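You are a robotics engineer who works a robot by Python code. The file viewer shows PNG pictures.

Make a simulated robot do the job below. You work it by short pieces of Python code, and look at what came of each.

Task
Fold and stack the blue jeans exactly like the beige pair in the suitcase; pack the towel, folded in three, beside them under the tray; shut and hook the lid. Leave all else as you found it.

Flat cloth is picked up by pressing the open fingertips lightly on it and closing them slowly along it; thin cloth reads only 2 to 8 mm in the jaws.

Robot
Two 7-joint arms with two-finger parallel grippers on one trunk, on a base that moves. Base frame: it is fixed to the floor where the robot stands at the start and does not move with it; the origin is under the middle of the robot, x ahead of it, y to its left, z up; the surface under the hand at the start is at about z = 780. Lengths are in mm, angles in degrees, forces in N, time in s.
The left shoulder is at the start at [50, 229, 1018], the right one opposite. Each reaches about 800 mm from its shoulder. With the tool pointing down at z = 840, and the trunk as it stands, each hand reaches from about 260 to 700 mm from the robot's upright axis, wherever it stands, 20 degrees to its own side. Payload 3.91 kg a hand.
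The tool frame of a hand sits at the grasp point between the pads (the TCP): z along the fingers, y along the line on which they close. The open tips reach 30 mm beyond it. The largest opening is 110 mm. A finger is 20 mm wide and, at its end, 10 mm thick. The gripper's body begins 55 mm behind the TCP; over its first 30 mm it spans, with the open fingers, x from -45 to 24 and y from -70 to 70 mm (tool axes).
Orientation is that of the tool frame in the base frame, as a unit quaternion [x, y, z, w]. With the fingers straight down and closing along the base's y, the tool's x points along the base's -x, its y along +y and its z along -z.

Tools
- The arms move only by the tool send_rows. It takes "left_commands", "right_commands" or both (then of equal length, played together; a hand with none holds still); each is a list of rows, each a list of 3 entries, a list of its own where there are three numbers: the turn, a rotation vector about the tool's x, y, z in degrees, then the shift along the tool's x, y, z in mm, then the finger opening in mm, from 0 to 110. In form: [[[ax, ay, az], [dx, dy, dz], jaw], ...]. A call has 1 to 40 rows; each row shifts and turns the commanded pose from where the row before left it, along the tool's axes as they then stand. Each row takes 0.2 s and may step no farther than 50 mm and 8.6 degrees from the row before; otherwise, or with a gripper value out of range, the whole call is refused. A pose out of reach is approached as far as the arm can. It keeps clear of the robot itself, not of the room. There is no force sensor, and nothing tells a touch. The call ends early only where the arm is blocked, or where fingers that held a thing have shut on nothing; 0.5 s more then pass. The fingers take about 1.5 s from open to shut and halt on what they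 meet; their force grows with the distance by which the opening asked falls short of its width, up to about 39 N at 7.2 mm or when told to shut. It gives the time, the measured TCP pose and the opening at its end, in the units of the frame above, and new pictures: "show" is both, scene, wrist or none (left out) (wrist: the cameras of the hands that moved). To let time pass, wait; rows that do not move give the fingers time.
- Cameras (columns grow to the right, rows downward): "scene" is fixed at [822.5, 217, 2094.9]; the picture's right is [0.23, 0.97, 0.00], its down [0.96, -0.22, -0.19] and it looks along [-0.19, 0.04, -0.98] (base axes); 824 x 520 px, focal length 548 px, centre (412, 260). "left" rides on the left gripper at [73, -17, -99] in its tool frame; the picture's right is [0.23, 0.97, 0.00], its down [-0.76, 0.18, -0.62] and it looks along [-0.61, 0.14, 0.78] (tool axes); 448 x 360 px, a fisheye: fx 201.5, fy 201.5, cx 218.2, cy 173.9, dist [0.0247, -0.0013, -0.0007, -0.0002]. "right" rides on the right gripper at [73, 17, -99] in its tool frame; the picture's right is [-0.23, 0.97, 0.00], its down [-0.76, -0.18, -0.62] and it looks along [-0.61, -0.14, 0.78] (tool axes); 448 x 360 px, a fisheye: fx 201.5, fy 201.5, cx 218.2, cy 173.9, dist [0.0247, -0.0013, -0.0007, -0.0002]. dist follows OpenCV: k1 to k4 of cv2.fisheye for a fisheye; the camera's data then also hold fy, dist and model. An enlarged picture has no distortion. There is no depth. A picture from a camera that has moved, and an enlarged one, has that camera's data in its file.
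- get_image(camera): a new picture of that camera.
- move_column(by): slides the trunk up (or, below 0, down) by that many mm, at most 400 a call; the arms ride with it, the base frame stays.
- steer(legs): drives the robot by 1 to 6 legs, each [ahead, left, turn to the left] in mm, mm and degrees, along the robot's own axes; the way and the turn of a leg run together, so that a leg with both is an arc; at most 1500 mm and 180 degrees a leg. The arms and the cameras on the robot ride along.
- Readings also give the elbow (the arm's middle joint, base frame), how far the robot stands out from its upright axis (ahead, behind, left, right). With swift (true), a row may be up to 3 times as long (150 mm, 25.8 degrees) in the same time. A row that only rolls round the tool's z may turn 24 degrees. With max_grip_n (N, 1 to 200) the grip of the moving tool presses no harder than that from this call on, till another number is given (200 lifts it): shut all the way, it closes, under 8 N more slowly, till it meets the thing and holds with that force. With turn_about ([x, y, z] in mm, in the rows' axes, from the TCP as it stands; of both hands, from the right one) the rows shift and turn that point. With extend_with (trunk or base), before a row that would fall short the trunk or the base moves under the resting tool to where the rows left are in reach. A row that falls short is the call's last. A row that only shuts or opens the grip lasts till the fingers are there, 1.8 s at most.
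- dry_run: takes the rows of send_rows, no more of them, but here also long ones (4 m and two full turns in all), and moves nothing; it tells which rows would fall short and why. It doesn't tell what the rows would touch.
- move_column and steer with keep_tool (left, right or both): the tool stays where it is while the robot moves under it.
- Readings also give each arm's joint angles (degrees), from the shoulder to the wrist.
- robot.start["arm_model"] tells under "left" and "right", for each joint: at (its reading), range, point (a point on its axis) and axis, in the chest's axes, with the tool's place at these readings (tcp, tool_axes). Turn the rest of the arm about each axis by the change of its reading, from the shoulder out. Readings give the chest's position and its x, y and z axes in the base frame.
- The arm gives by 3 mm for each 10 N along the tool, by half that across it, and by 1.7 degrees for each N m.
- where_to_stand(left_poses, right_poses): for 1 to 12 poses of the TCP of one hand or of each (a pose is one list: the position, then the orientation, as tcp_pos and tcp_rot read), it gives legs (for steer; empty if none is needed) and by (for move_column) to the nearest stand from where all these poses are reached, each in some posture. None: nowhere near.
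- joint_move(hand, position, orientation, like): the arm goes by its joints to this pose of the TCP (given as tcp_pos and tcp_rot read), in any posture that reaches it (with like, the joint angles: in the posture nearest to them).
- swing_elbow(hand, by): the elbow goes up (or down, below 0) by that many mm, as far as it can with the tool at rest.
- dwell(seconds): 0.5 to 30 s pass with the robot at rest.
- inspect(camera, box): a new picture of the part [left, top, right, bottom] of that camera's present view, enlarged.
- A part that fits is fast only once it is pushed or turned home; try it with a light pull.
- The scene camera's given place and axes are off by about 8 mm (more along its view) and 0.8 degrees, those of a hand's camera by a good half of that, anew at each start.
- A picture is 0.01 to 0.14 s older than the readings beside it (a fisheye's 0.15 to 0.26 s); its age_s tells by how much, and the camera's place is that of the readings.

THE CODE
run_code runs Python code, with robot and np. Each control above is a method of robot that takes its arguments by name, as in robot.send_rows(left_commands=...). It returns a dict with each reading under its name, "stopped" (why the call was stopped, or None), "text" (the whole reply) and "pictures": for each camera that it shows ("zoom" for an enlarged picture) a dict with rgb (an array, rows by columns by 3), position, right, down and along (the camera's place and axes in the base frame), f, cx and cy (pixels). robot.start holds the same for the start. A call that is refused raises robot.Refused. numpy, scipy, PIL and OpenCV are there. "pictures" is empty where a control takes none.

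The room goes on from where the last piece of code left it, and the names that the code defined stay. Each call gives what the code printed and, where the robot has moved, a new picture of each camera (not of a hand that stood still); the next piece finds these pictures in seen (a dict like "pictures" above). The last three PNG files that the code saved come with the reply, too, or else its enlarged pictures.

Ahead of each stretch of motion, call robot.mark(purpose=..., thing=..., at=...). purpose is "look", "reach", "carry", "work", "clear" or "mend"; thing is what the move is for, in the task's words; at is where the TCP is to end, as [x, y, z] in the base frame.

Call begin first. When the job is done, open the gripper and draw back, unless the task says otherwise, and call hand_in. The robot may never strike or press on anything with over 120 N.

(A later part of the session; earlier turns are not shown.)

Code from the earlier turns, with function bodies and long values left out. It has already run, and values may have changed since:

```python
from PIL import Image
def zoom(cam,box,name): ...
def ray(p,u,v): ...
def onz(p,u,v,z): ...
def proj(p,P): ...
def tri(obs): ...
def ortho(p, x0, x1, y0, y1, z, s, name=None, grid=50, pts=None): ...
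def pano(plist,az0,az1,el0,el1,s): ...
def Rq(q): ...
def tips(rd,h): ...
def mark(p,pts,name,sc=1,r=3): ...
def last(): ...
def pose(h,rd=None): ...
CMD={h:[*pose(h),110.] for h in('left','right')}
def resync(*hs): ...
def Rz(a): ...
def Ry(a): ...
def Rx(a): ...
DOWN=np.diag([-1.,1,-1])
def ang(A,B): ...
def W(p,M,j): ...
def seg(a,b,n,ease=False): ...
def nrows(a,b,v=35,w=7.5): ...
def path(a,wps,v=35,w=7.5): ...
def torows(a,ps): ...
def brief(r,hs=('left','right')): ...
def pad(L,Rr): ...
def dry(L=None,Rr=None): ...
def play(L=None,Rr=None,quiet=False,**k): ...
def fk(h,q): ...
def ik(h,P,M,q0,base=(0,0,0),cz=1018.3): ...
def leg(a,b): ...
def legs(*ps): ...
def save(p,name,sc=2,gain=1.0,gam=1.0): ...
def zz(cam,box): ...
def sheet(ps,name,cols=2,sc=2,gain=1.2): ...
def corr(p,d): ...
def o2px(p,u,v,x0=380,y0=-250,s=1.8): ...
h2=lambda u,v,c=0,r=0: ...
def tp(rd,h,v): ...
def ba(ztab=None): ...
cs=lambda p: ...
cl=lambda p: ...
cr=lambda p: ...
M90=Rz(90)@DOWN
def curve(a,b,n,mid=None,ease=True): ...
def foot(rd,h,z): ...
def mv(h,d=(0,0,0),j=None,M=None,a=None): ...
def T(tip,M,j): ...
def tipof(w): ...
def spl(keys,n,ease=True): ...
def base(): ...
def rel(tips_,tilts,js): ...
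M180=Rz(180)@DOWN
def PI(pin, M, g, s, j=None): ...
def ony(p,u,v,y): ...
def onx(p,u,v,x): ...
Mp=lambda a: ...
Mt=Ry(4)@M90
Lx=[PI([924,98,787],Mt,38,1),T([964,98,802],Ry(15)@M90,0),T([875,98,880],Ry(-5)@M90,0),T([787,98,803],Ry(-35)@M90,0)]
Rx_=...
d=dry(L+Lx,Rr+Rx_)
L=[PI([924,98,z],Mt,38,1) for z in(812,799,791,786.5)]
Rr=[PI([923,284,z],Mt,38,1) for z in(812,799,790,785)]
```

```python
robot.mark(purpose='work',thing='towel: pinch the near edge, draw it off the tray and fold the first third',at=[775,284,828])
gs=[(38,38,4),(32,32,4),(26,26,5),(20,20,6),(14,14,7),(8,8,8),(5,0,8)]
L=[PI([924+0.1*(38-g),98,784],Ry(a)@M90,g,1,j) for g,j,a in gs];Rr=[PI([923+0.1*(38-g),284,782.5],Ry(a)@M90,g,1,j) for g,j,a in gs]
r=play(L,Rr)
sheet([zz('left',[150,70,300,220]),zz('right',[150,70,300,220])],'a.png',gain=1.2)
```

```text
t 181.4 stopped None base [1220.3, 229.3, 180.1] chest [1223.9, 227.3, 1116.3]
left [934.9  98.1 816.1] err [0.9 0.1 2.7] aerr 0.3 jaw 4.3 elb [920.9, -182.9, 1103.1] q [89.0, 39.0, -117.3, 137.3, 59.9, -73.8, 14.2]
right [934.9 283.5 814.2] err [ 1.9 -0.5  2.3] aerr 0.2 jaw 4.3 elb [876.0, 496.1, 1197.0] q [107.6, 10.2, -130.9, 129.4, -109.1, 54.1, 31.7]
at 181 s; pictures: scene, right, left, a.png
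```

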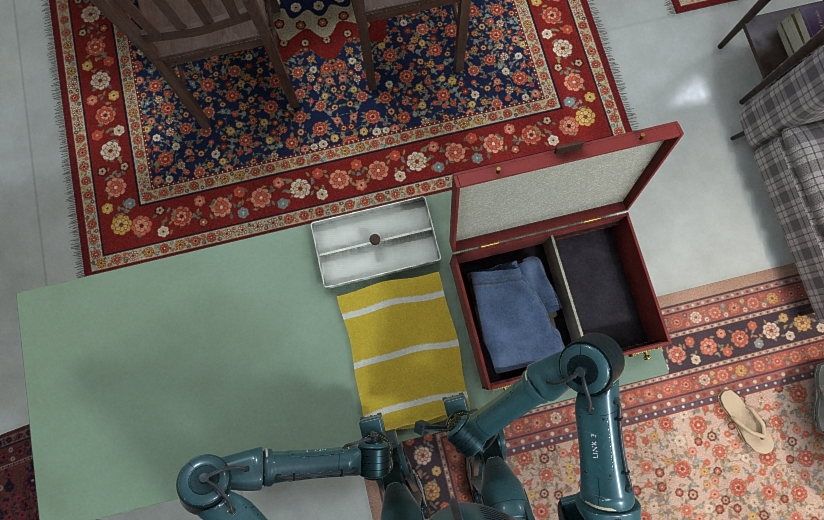

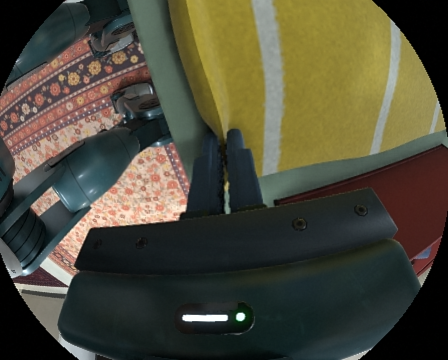

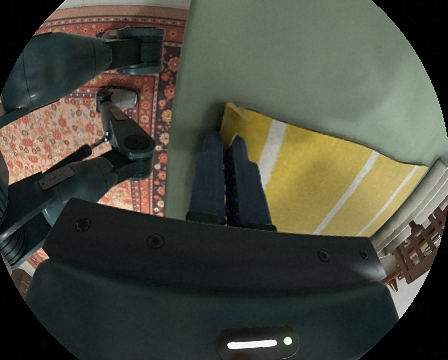

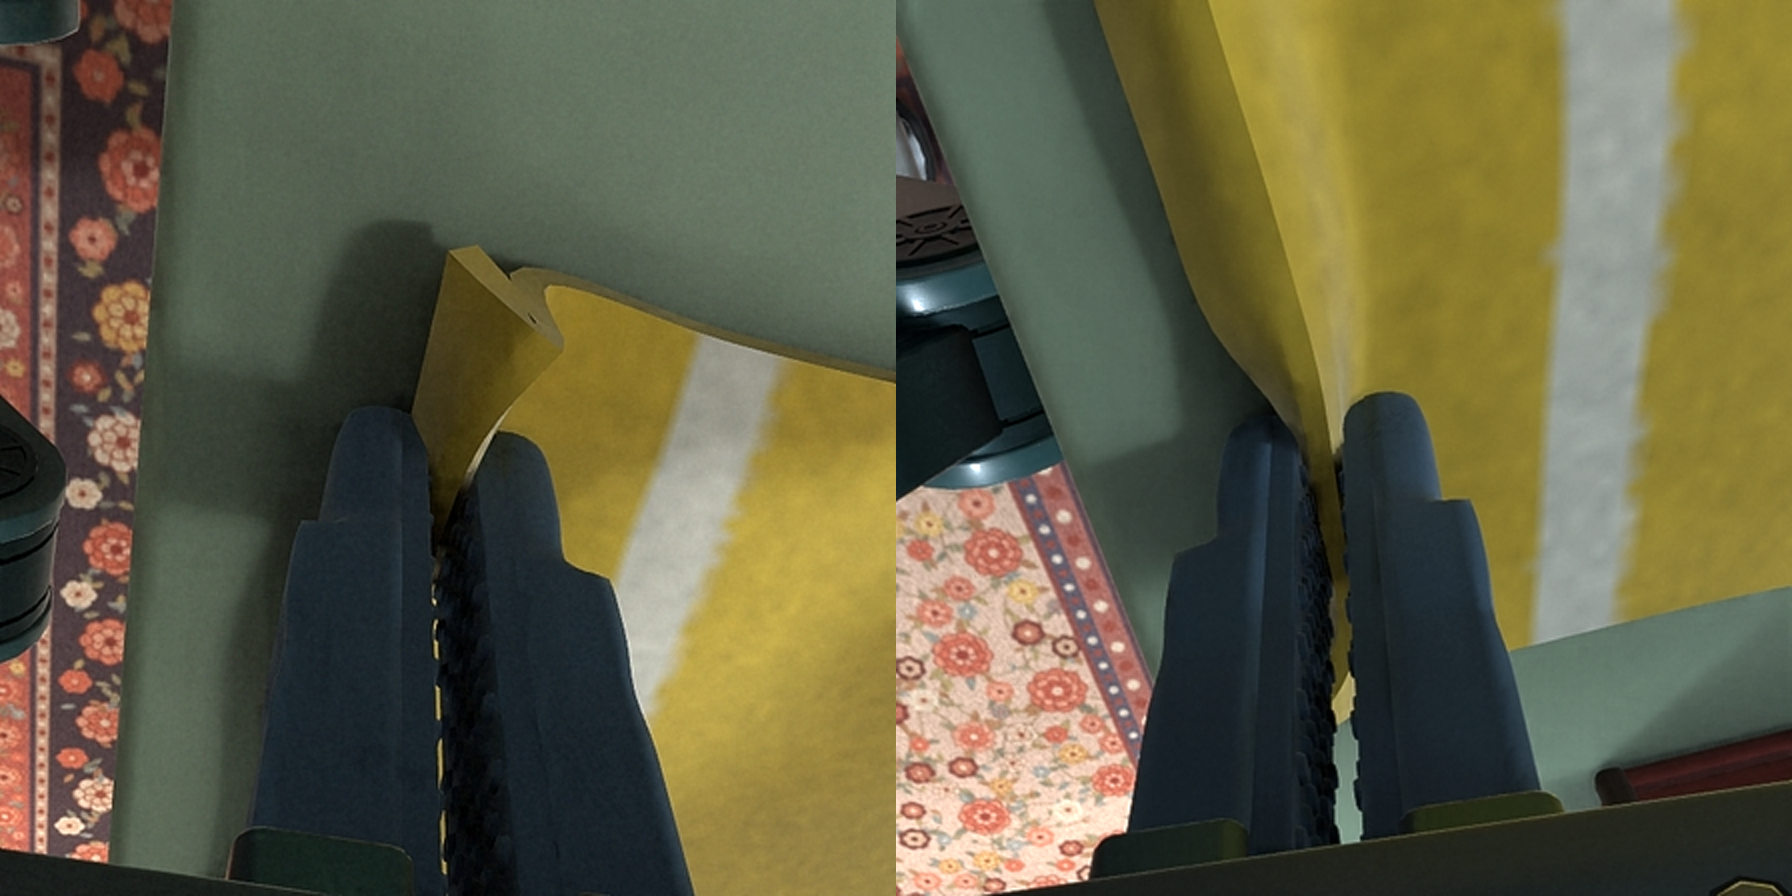

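```python
tl=tipof(CMD['left']);tr=tipof(CMD['right']);print(tl,tr)
def both(keys,n,ys=(98,284),dz=(1.5,0),dx=(0,0),j=0):
    k=spl(keys,n)
    return [[T([x[0]+dx[i],ys[i],x[1]+dz[i]],Ry(x[2])@M90,j) for x in k] for i in(0,1)]
L,Rr=both([[930,783,8],[938,792,4],[956,797,0]],4)
L2,R2=both([[956,797,0],[918,834,-1],[878,866,-6],[850,858,-16],[818,830,-27],[788,802,-35]],15)
d=dry(L+L2,Rr+R2)
if 'every row is in reach' in d['text']:
    r=play(L+L2,Rr+R2)
    zt1=zz('scene',[320,255,490,450])
    ortho(cs(zt1),560,990,20,380,793,2.6,'a.png',grid=20)
    sheet([zz('left',[110,30,310,220]),zz('right',[110,10,310,210])],'b.png',gain=1.2)
```

```text
[929.77567017  98.         783.65206725] [928.77567017 284.         782.15206725]
every row is in reach
t 185.8 stopped None base [1220.2, 229.3, 180.1] chest [1223.0, 227.1, 1118.0]
left [770.4  97.3 827.6] err [-0.4 -0.7 -0.5] aerr 0.2 jaw 4.1 elb [878.0, -90.0, 1077.0] q [83.0, 20.0, -104.6, 64.4, 115.3, -97.4, -47.3]
right [771.2 283.4 826.4] err [ 0.4 -0.6 -0.2] aerr 0.2 jaw 4.3 elb [864.0, 474.1, 1097.9] q [87.9, 6.6, -117.0, 56.5, -51.0, 91.6, -47.6]
at 186 s; pictures: scene, right, left, a.png, b.png
```

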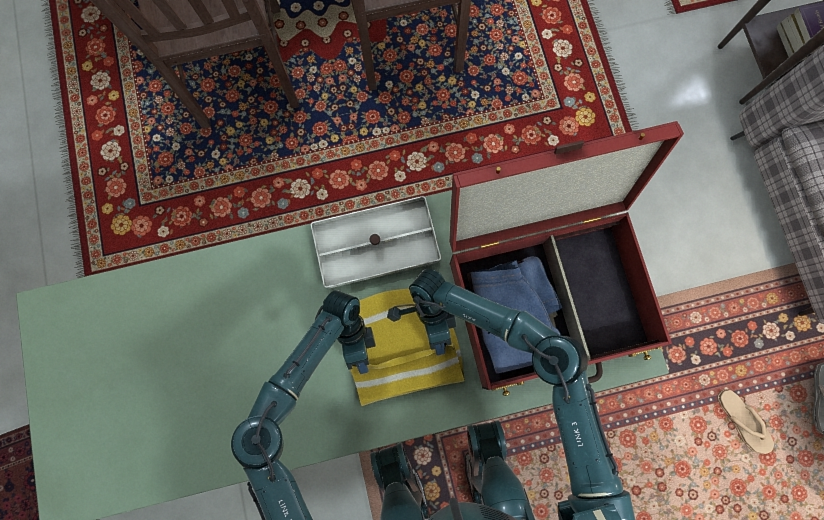

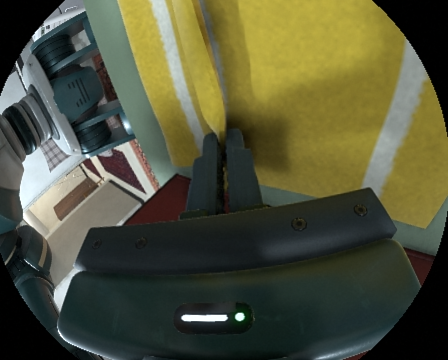

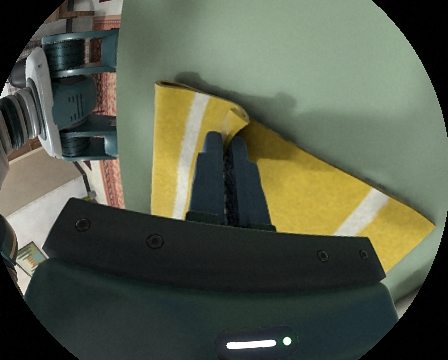

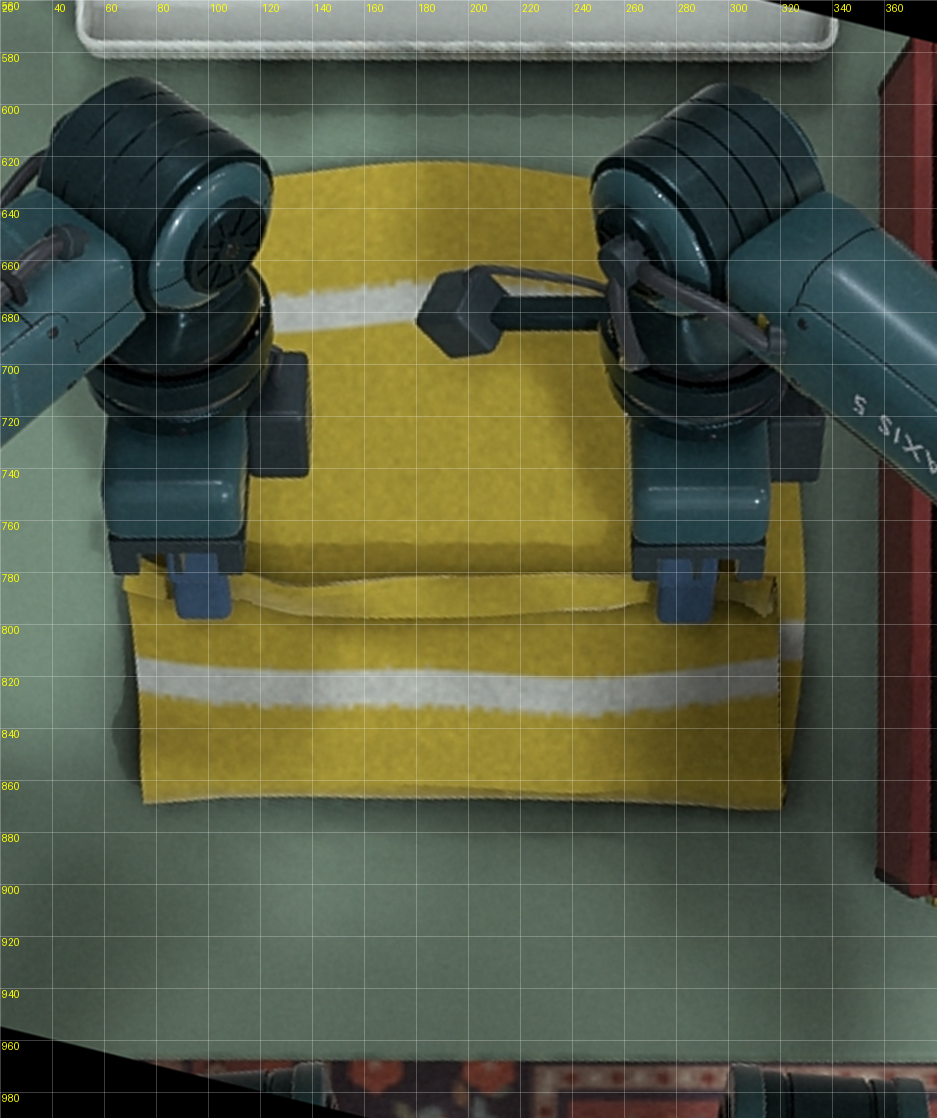

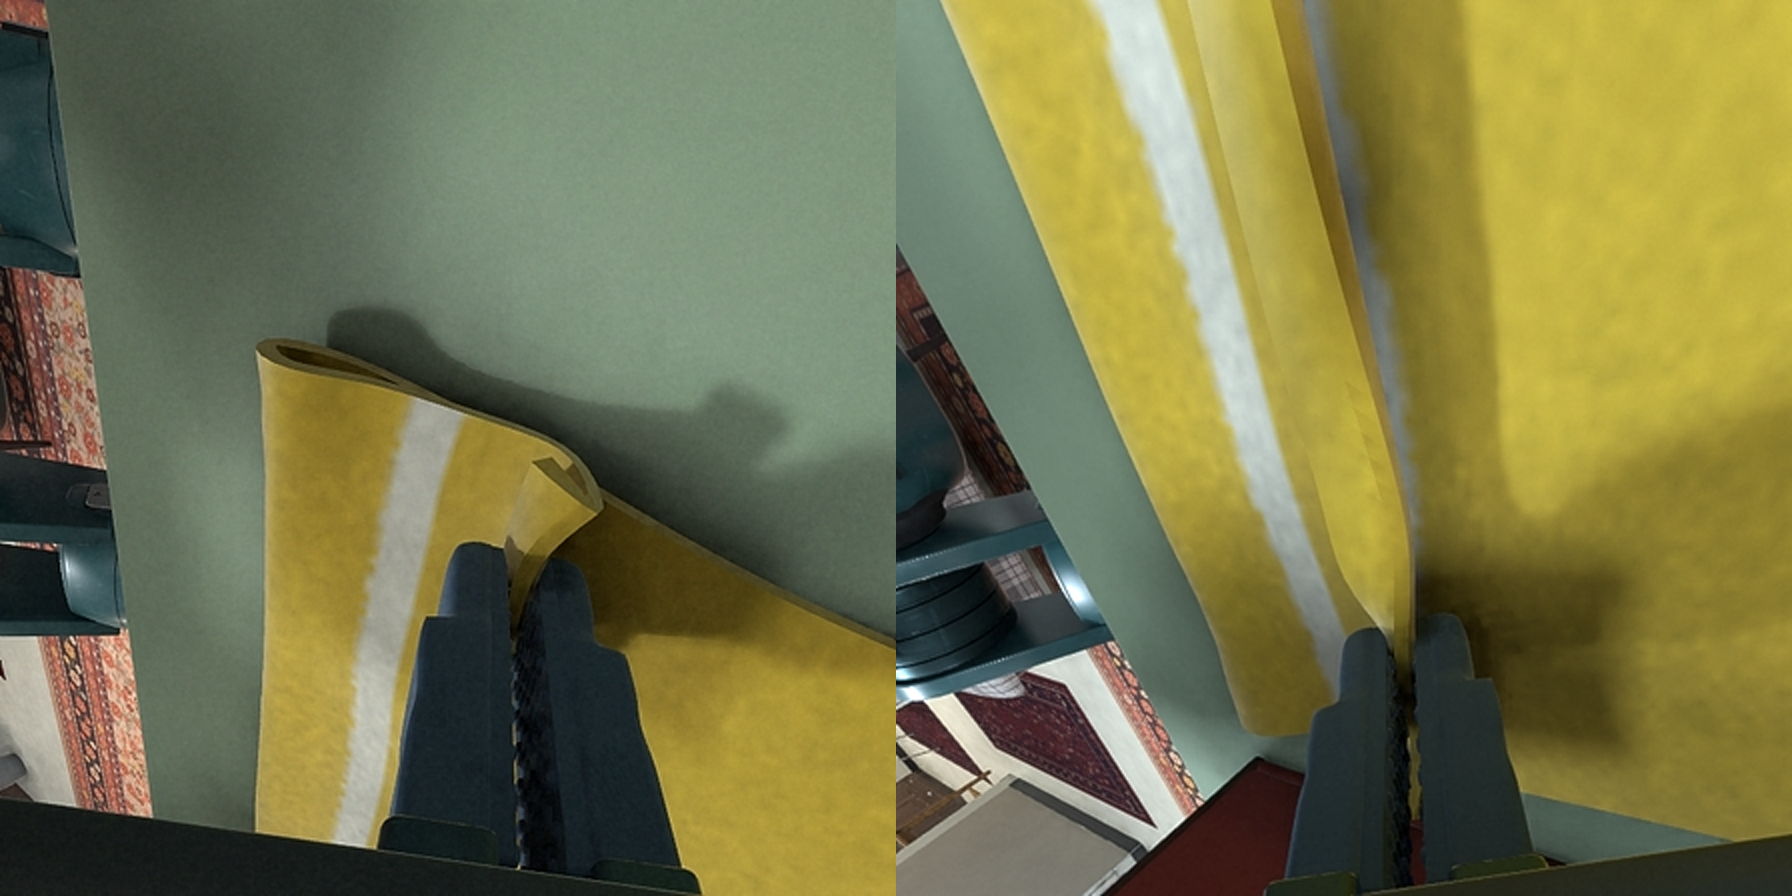

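```python
robot.mark(purpose='reach',thing='towel, far edge',at=[638,284,815])
def relz(y,dz):
    M=Ry(-35)@M90;pin=np.array([785,y,798+dz])
    o=[PI(pin,M,4,1,0),PI(pin,M,6,1,13),PI(pin,M,14,1,19),PI(pin+[-12,0,0],M,18,1),PI(pin+[-28,0,1],Ry(-33)@M90,18,1),PI(pin+[-44,0,5],Ry(-29)@M90,19,1),PI(pin+[-60,0,18],Ry(-23)@M90,22,1)]
    return o+curve(o[-1],PI([659,y,826],Ry(-4)@M90,39,-1),6,[0,0,10])
L=relz(98,1.5);Rr=relz(284,0)
d=dry(L+[PI([659,98,784],Ry(-8)@M90,5,-1)],Rr+[PI([659,284,783],Ry(-8)@M90,5,-1)])
if 'every row is in reach' in d['text']:
    r=play(L,Rr)
    zt1=zz('scene',[320,255,490,450])
    ortho(cs(zt1),560,990,20,380,793,2.2,'b.png',grid=20)
    l9=zz('left',[150,45,300,195]);r9=zz('right',[150,50,300,200])
    a=ortho(cl(l9),580,700,40,160,790,6,grid=20,pts=foot(last(),'left',790));b=ortho(cr(r9),580,700,220,340,790,6,grid=20,pts=foot(last(),'right',790))
    Image.fromarray(np.hstack([np.array(a),np.array(b)])).save('a.png')
```

```text
every row is in reach
t 189.1 stopped None base [1220.2, 229.3, 180.1] chest [1223.1, 226.8, 1116.8]
left [637.4  97.6 854.4] err [-0.1 -0.4 -0.2] aerr 0.1 jaw 37.2 elb [869.1, -65.2, 1106.1] q [89.0, 15.4, -104.6, 53.7, 100.6, -80.6, -53.0]
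right [638.  284.4 855. ] err [0.5 0.4 0.4] aerr 0.4 jaw 40.1 elb [863.1, 447.9, 1127.1] q [93.7, 1.8, -119.6, 45.0, -63.4, 75.8, -52.4]
at 189 s; pictures: scene, right, left, b.png, a.png
```

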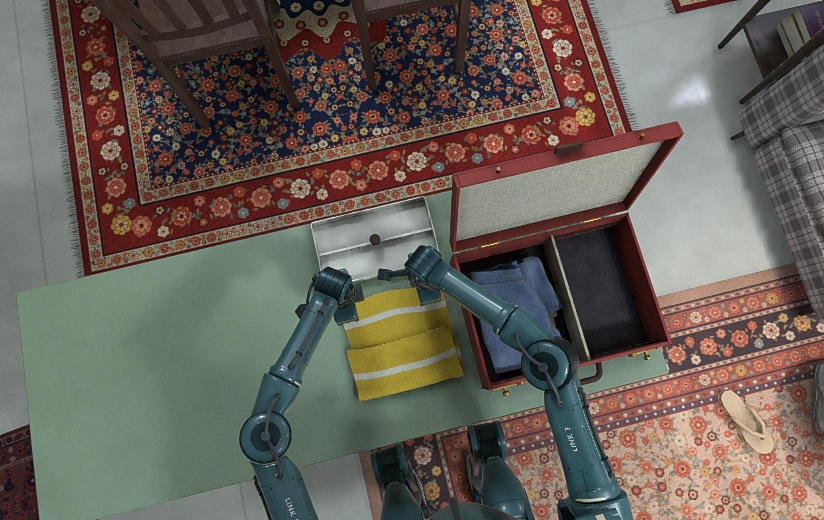

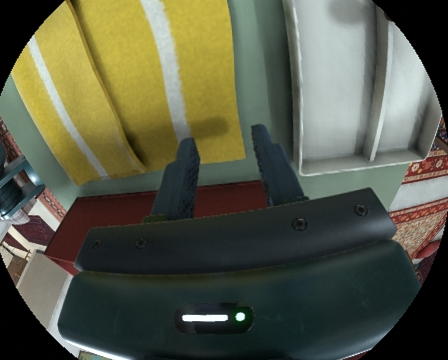

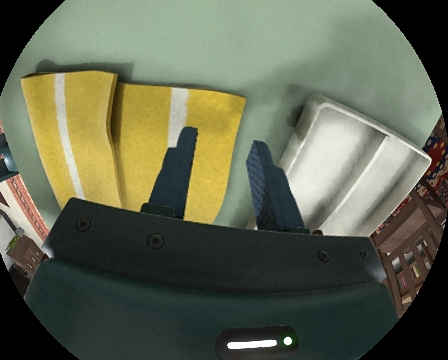

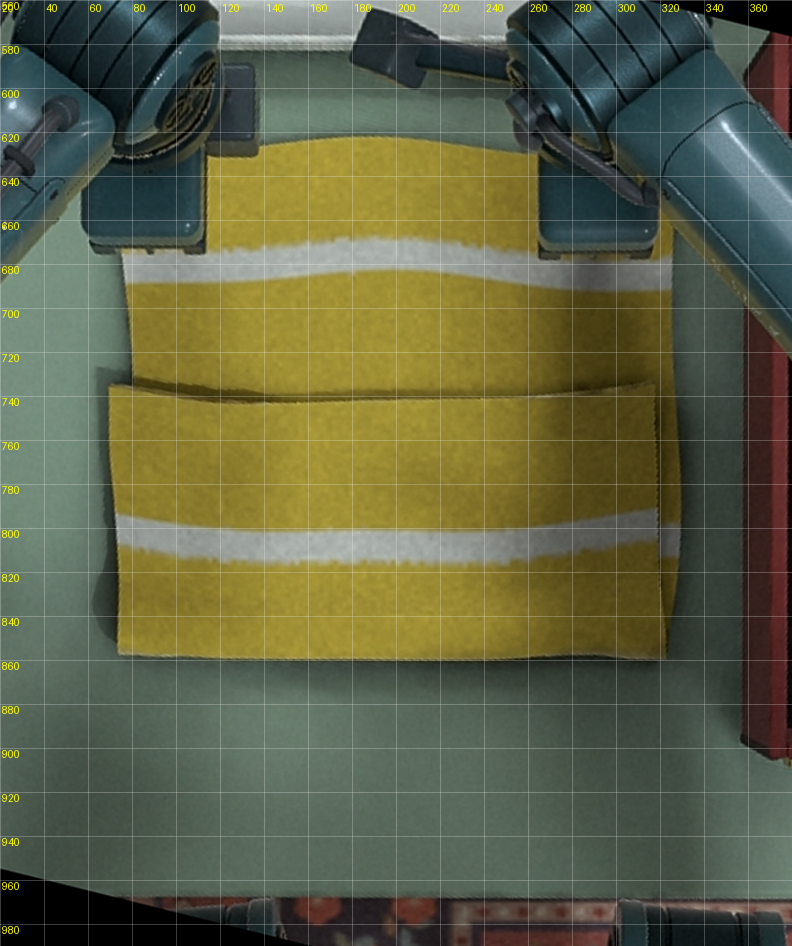

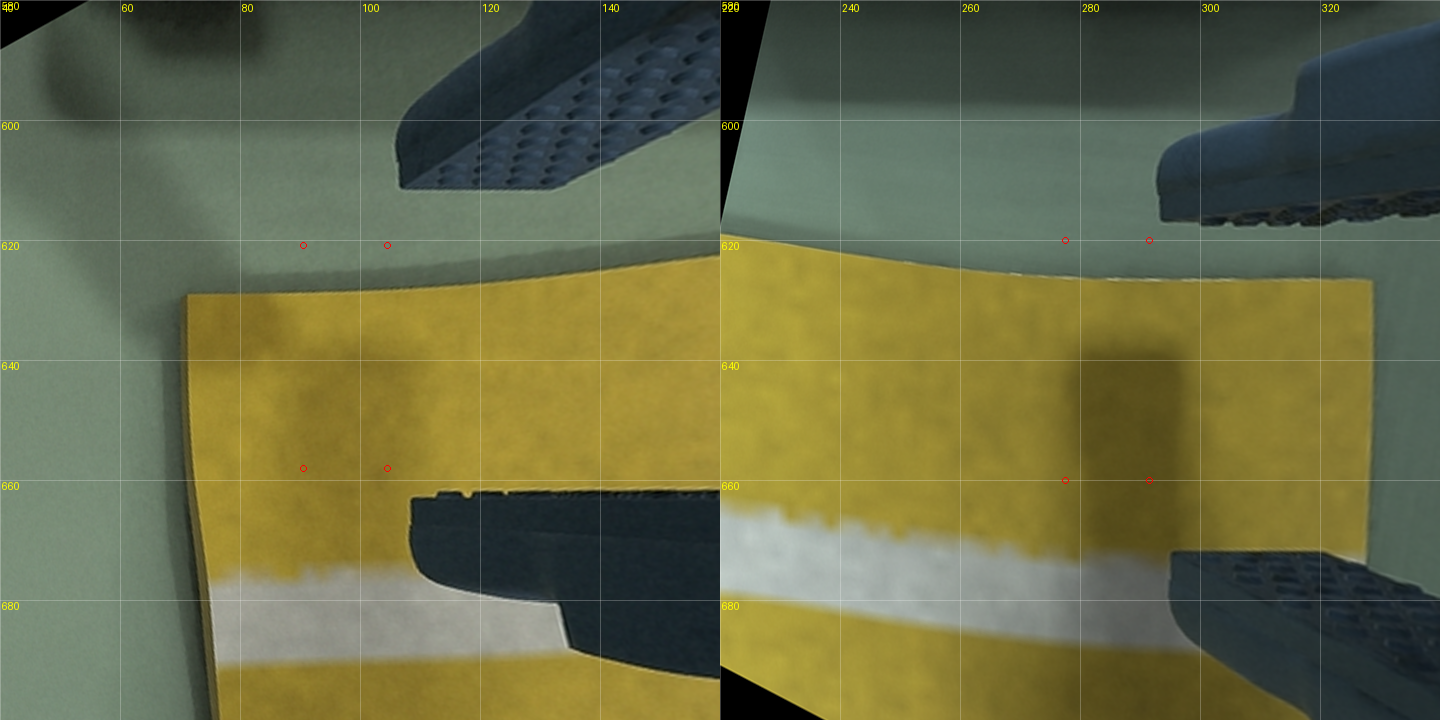

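```python
Mt2=Ry(-4)@M90
L=[PI([658,98,z],Mt2,39,-1) for z in(810,798,790,786)];Rr=[PI([657,284,z],Mt2,39,-1) for z in(810,797,789,784.5)]
r=play(L,Rr)
```

```text
t 190.2 stopped None base [1220.2, 229.3, 180.1] chest [1224.4, 227.1, 1117.2]
left [636.4  97.3 818.6] err [-0.1 -0.7  4. ] aerr 0.1 jaw 37.4 elb [868.1, -56.1, 1088.0] q [85.5, 13.5, -106.4, 49.8, 100.4, -77.1, -54.8]
right [635.6 284.6 816.3] err [0.1 0.6 3.2] aerr 0.4 jaw 39.8 elb [864.1, 436.0, 1099.0] q [88.4, -0.5, -120.2, 39.1, -64.6, 73.5, -54.8]
at 190 s; pictures: scene, right, left
```

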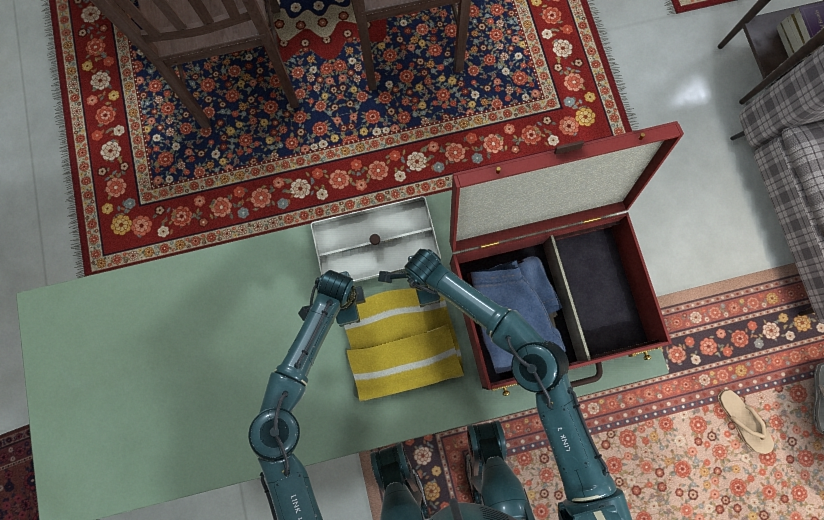

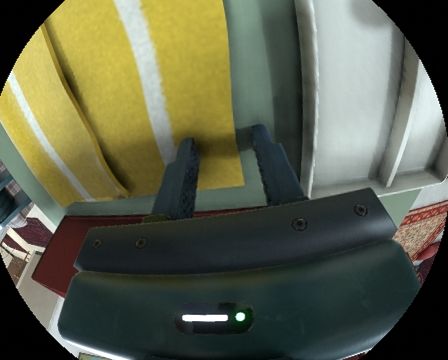

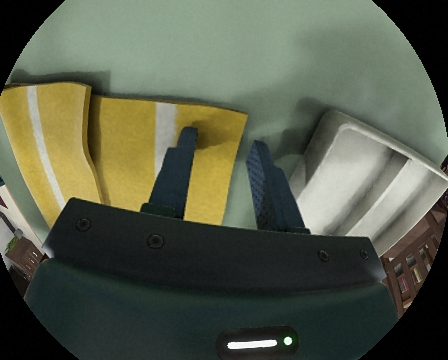

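```python
robot.mark(purpose='work',thing='towel: fold the last third over',at=[822,284,833])
gs=[(32,32,4),(26,26,5),(20,20,6),(14,14,7),(8,8,8),(5,0,8)]
L=[PI([658,98,787],Ry(-a)@M90,g,-1,j) for g,j,a in gs];Rr=[PI([657,284,785],Ry(-a)@M90,g,-1,j) for g,j,a in gs]
r=play(L,Rr)
if min(r['left_gripper_width'],r['right_gripper_width'])>1.5:
    L,Rr=both([[655,785,-8],[690,826,-2],[728,861,5],[756,853,15],[784,829,26],[807,806,35]],14)
    d=dry(L,Rr)
    if 'every row is in reach' in d['text']: r=play(L,Rr)
zt1=zz('scene',[320,255,490,450])
ortho(cs(zt1),640,920,20,380,797,2.8,'a.png',grid=20)
sheet([zz('left',[110,30,310,220]),zz('right',[110,10,310,210])],'b.png',gain=1.2)
```

```text
t 191.6 stopped None base [1220.2, 229.3, 180.1] chest [1223.5, 226.8, 1117.0]
left [649.8  97.8 819. ] err [-1.5 -0.2  2.6] aerr 0.2 jaw 4.3 elb [869.0, -57.0, 1086.1] q [85.2, 13.8, -105.6, 50.4, 101.9, -80.5, -54.8]
right [649.4 284.2 817. ] err [-0.9  0.2  2.6] aerr 0.2 jaw 3.1 elb [863.0, 439.0, 1097.9] q [88.4, 0.0, -119.3, 40.0, -63.0, 76.7, -55.0]
every row is in reach
t 194.9 stopped None base [1220.2, 229.3, 180.1] chest [1222.8, 227.0, 1116.5]
left [823.9  97.2 831.3] err [-0.3 -0.8 -0.8] aerr 0.2 jaw 4.1 elb [915.1, -175.0, 1116.0] q [92.2, 36.9, -122.1, 130.9, 34.0, -74.6, 20.4]
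right [824.5 284.5 830.5] err [ 0.3  0.5 -0.1] aerr 0.1 jaw 2.9 elb [873.9, 502.0, 1185.0] q [105.5, 11.2, -132.6, 124.0, -135.2, 67.3, 39.8]
at 195 s; pictures: scene, right, left, a.png, b.png
```

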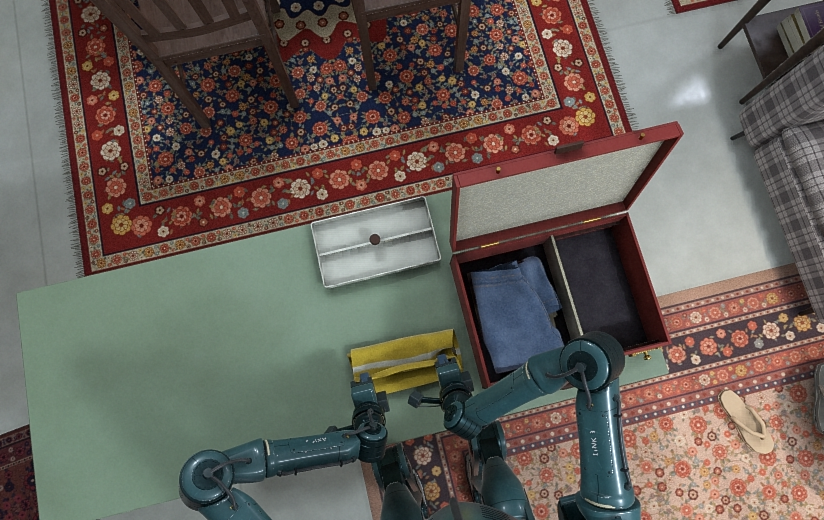

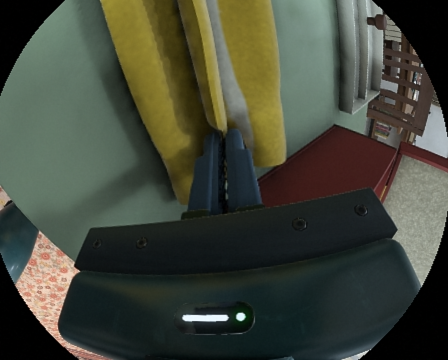

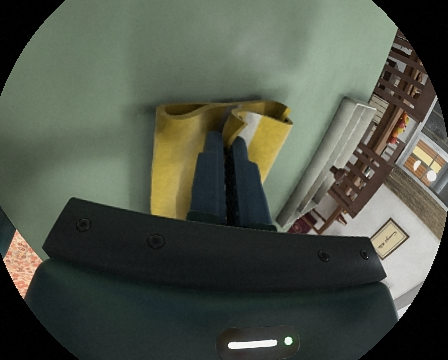

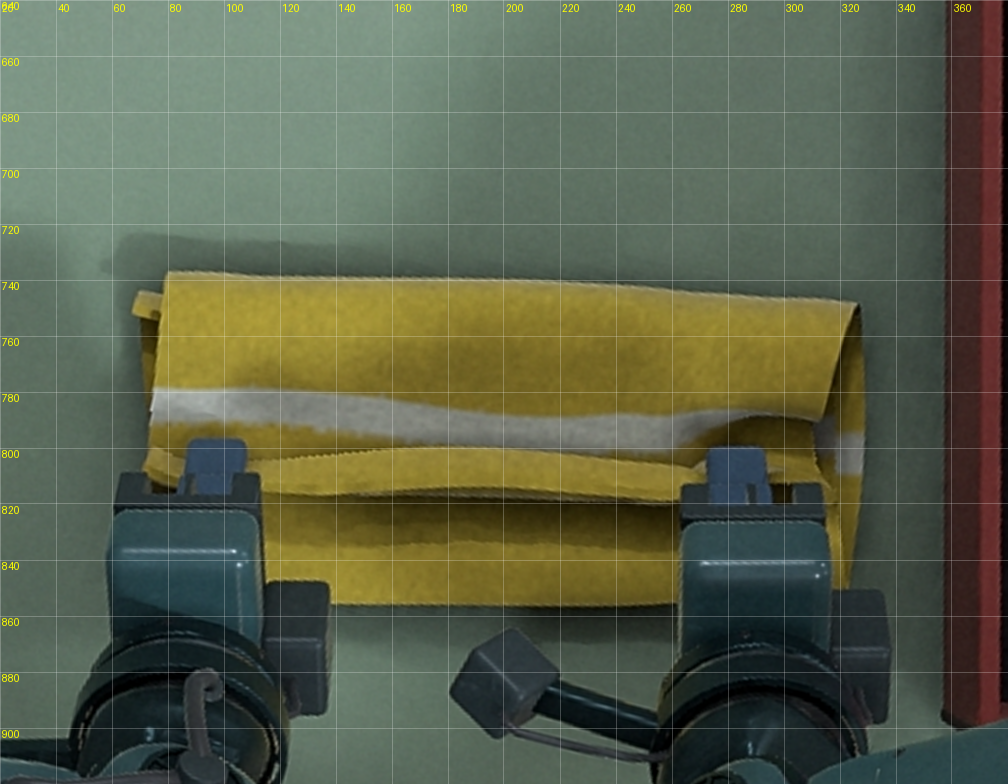

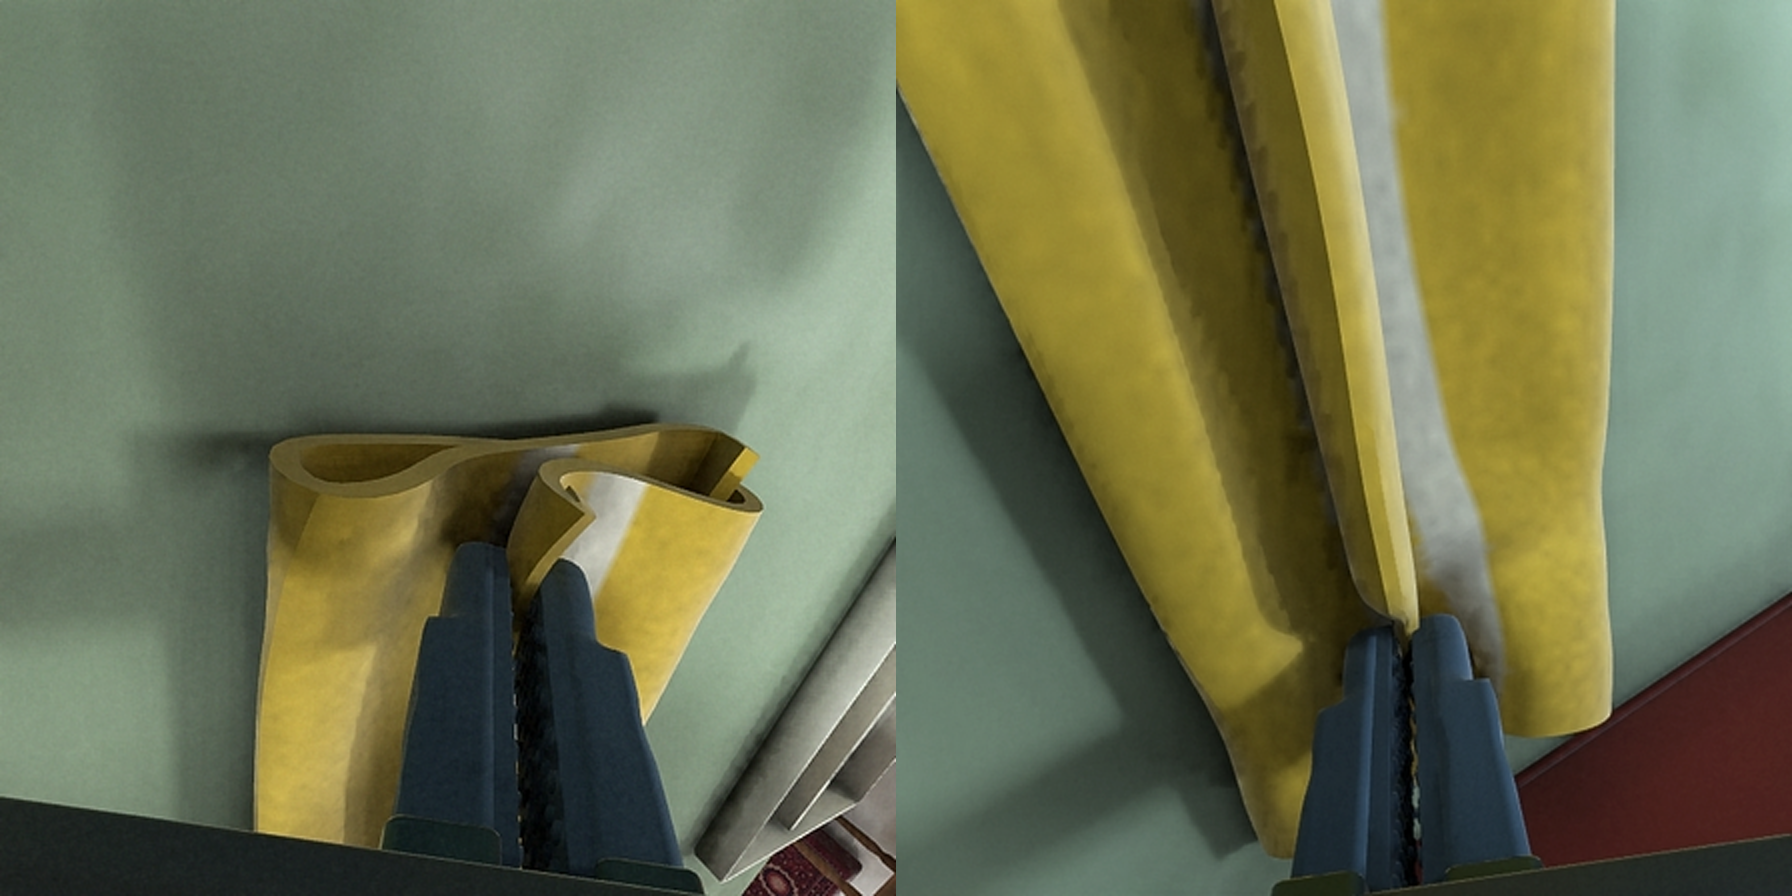

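```python
robot.mark(purpose='clear',thing='towel',at=[830,170,930])
def relz2(y,x,dz):
    M=Ry(35)@M90;pin=np.array([x,y,803+dz])
    return [PI(pin,M,4,-1,0),PI(pin,M,6,-1,13),PI(pin,M,16,-1,22),PI(pin+[9,0,3],M,22,-1),PI(pin+[21,0,9],Ry(33)@M90,22,-1),PI(pin+[34,0,20],Ry(28)@M90,24,-1),PI(pin+[42,0,40],Ry(21)@M90,28,-1)]
L=relz2(98,805,1.5);Rr=relz2(284,801,0)
L+=curve(L[-1],W([860,-170,1030],Rz(130)@DOWN,50),10,[0,0,20])
Rr+=curve(Rr[-1],W([850,215,945],Rz(130)@DOWN,56),10,[0,10,12])
d=dry(L,Rr)
if 'every row is in reach' in d['text']:
    r=play(L,Rr)
    zt1=zz('scene',[320,295,490,430])
    ortho(cs(zt1),680,920,20,380,800,2.8,'a.png',grid=20)
    ortho(cr(robot.get_image(camera='right')['pictures']['right']),680,920,20,380,800,2.8,'b.png',grid=20)
```

```text
every row is in reach
t 198.8 stopped None base [1220.2, 229.3, 180.1] chest [1222.8, 227.1, 1116.8]
left [ 860.  -171.6 1030. ] err [ 0.  -1.6  0. ] aerr 0.2 jaw 49.9 elb [1119.1, -306.9, 1146.0] q [123.9, 82.3, -106.9, 113.1, 100.7, -103.4, -18.7]
right [850.  214.8 944.7] err [ 0.  -0.2 -0.3] aerr 0.3 jaw 55.7 elb [887.0, 495.9, 1232.1] q [113.4, 10.8, -110.7, 104.7, -70.3, 69.9, -44.0]
at 199 s; pictures: scene, right, left, a.png, b.png
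```

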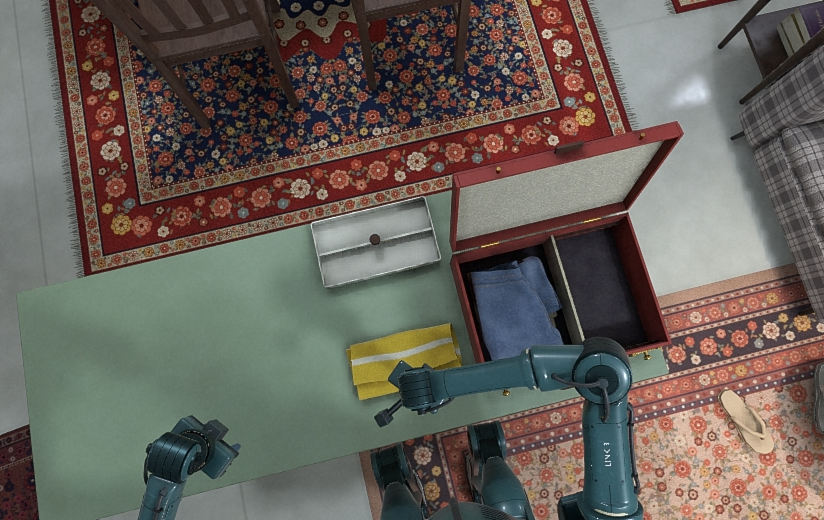

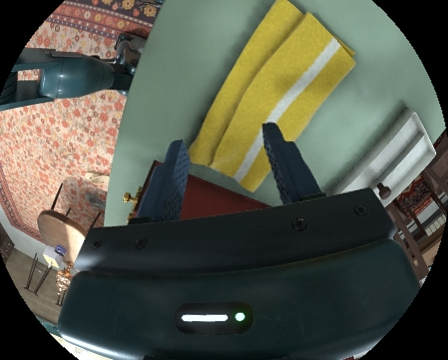

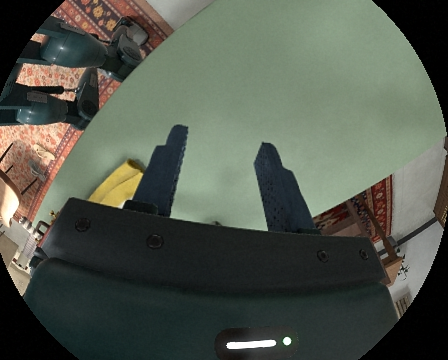

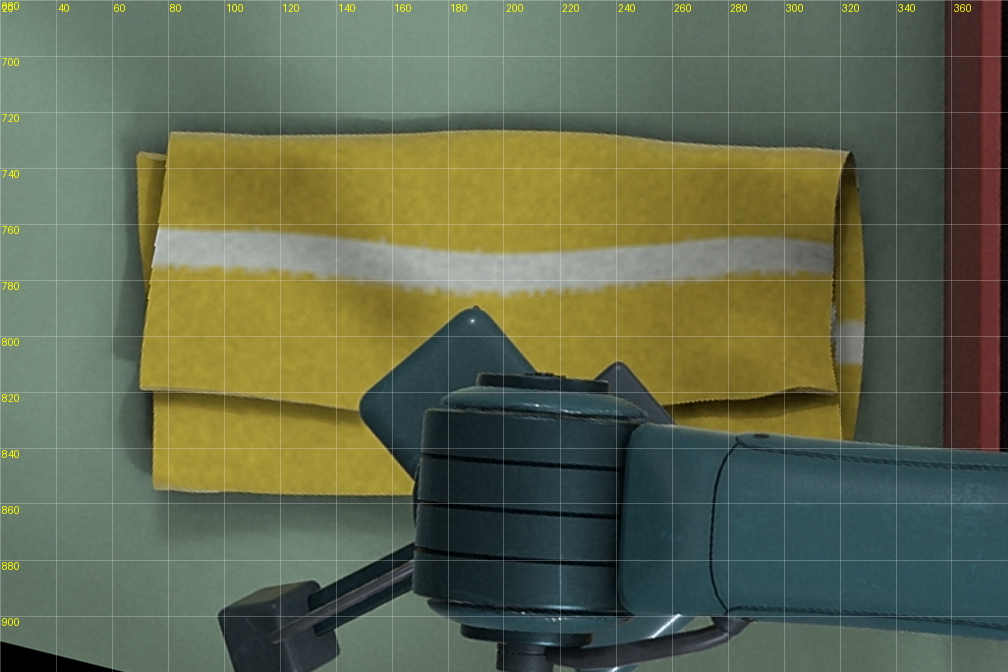

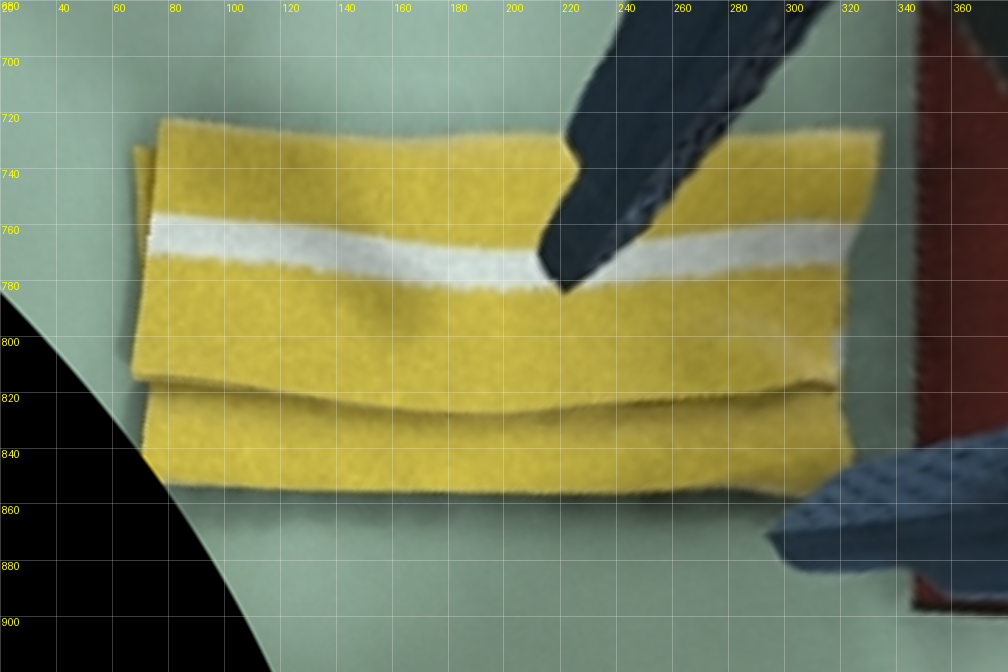

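```python
robot.mark(purpose='reach',thing='folded towel, its end',at=[788,84,818])
Mw=Rx(6.5)@M180
Rr=curve(CMD['right'],PI([788,113,835],Mw,53,-1),8,[0,-8,14])+[PI([788,113,z],Mw,53,-1) for z in(816,803,795,790)]
d=dry(None,Rr+[PI([788,113,790],Rx(18)@M180,8,-1)])
if 'every row is in reach' in d['text']:
    r=play(None,Rr)
    sheet([zz('right',[130,30,320,220])],'a.png',cols=1,gain=1.2)
```

```text
every row is in reach
t 201.4 stopped None base [1220.2, 229.3, 180.1] chest [1223.2, 227.0, 1117.0]
right [788.1  83.5 818.3] err [0.1 0.2 1.5] aerr 0.4 jaw 52.8 elb [891.0, 326.9, 1103.9] q [89.0, -21.3, -114.5, 53.7, -77.9, 76.6, -106.4]
at 201 s; pictures: scene, right, a.png
```

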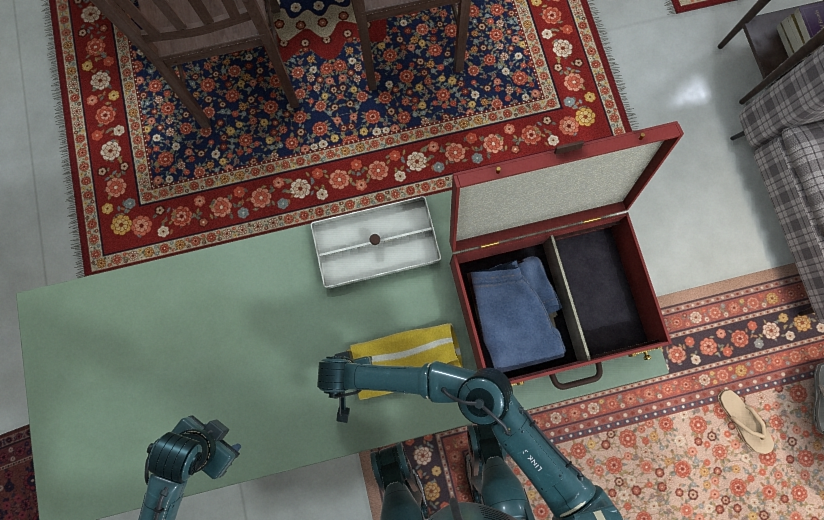

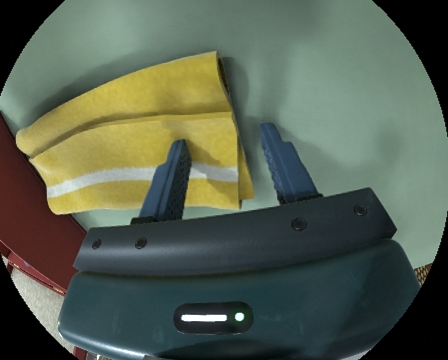

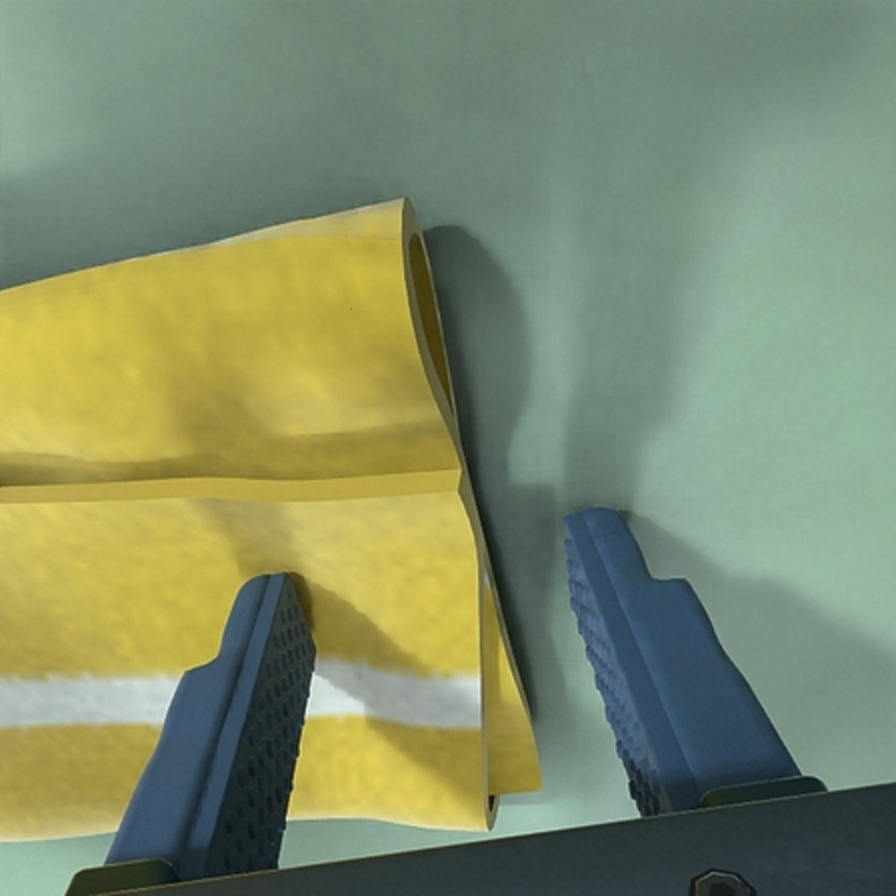

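```python
gs=[(46,46,7),(39,39,8),(32,32,9.5),(25,25,12),(18,18,15),(12,12,17),(8,0,18)]
Rr=[PI([788,113,789.5],Rx(a)@M180,g,-1,j) for g,j,a in gs]
r=play(None,Rr)
a_=zz('right',[130,30,320,220])
if r['right_gripper_width']>3:
    robot.mark(purpose='carry',thing='folded towel, into the narrow compartment',at=[660,680,855])
    t0=tipof(CMD['right'])
    k=spl([[*t0,18],[788,128,835,16],[788,160,890,12]],5)
    r=play(None,[T(x[:3],Rx(x[3])@M180,0) for x in k])
sheet([a_,zz('right',[110,20,320,230])],'a.png',gain=1.2)
```

```text
t 203.2 stopped None base [1220.2, 229.3, 180.1] chest [1223.3, 227.1, 1117.4]
right [788.6  99.1 818.9] err [ 0.6 -0.8  2.1] aerr 0.1 jaw 7.7 elb [909.1, 313.1, 1037.0] q [73.0, -23.7, -90.2, 45.2, -112.1, 100.8, -110.4]
t 204.6 stopped None base [1220.2, 229.3, 180.1] chest [1222.9, 226.9, 1116.6]
right [788.8 153.4 918.8] err [ 0.8 -0.4 -0.5] aerr 0.4 jaw 7.4 elb [866.9, 404.2, 1109.0] q [88.6, -6.0, -90.5, 73.0, -93.9, 101.2, -101.1]
at 205 s; pictures: scene, right, a.png
```

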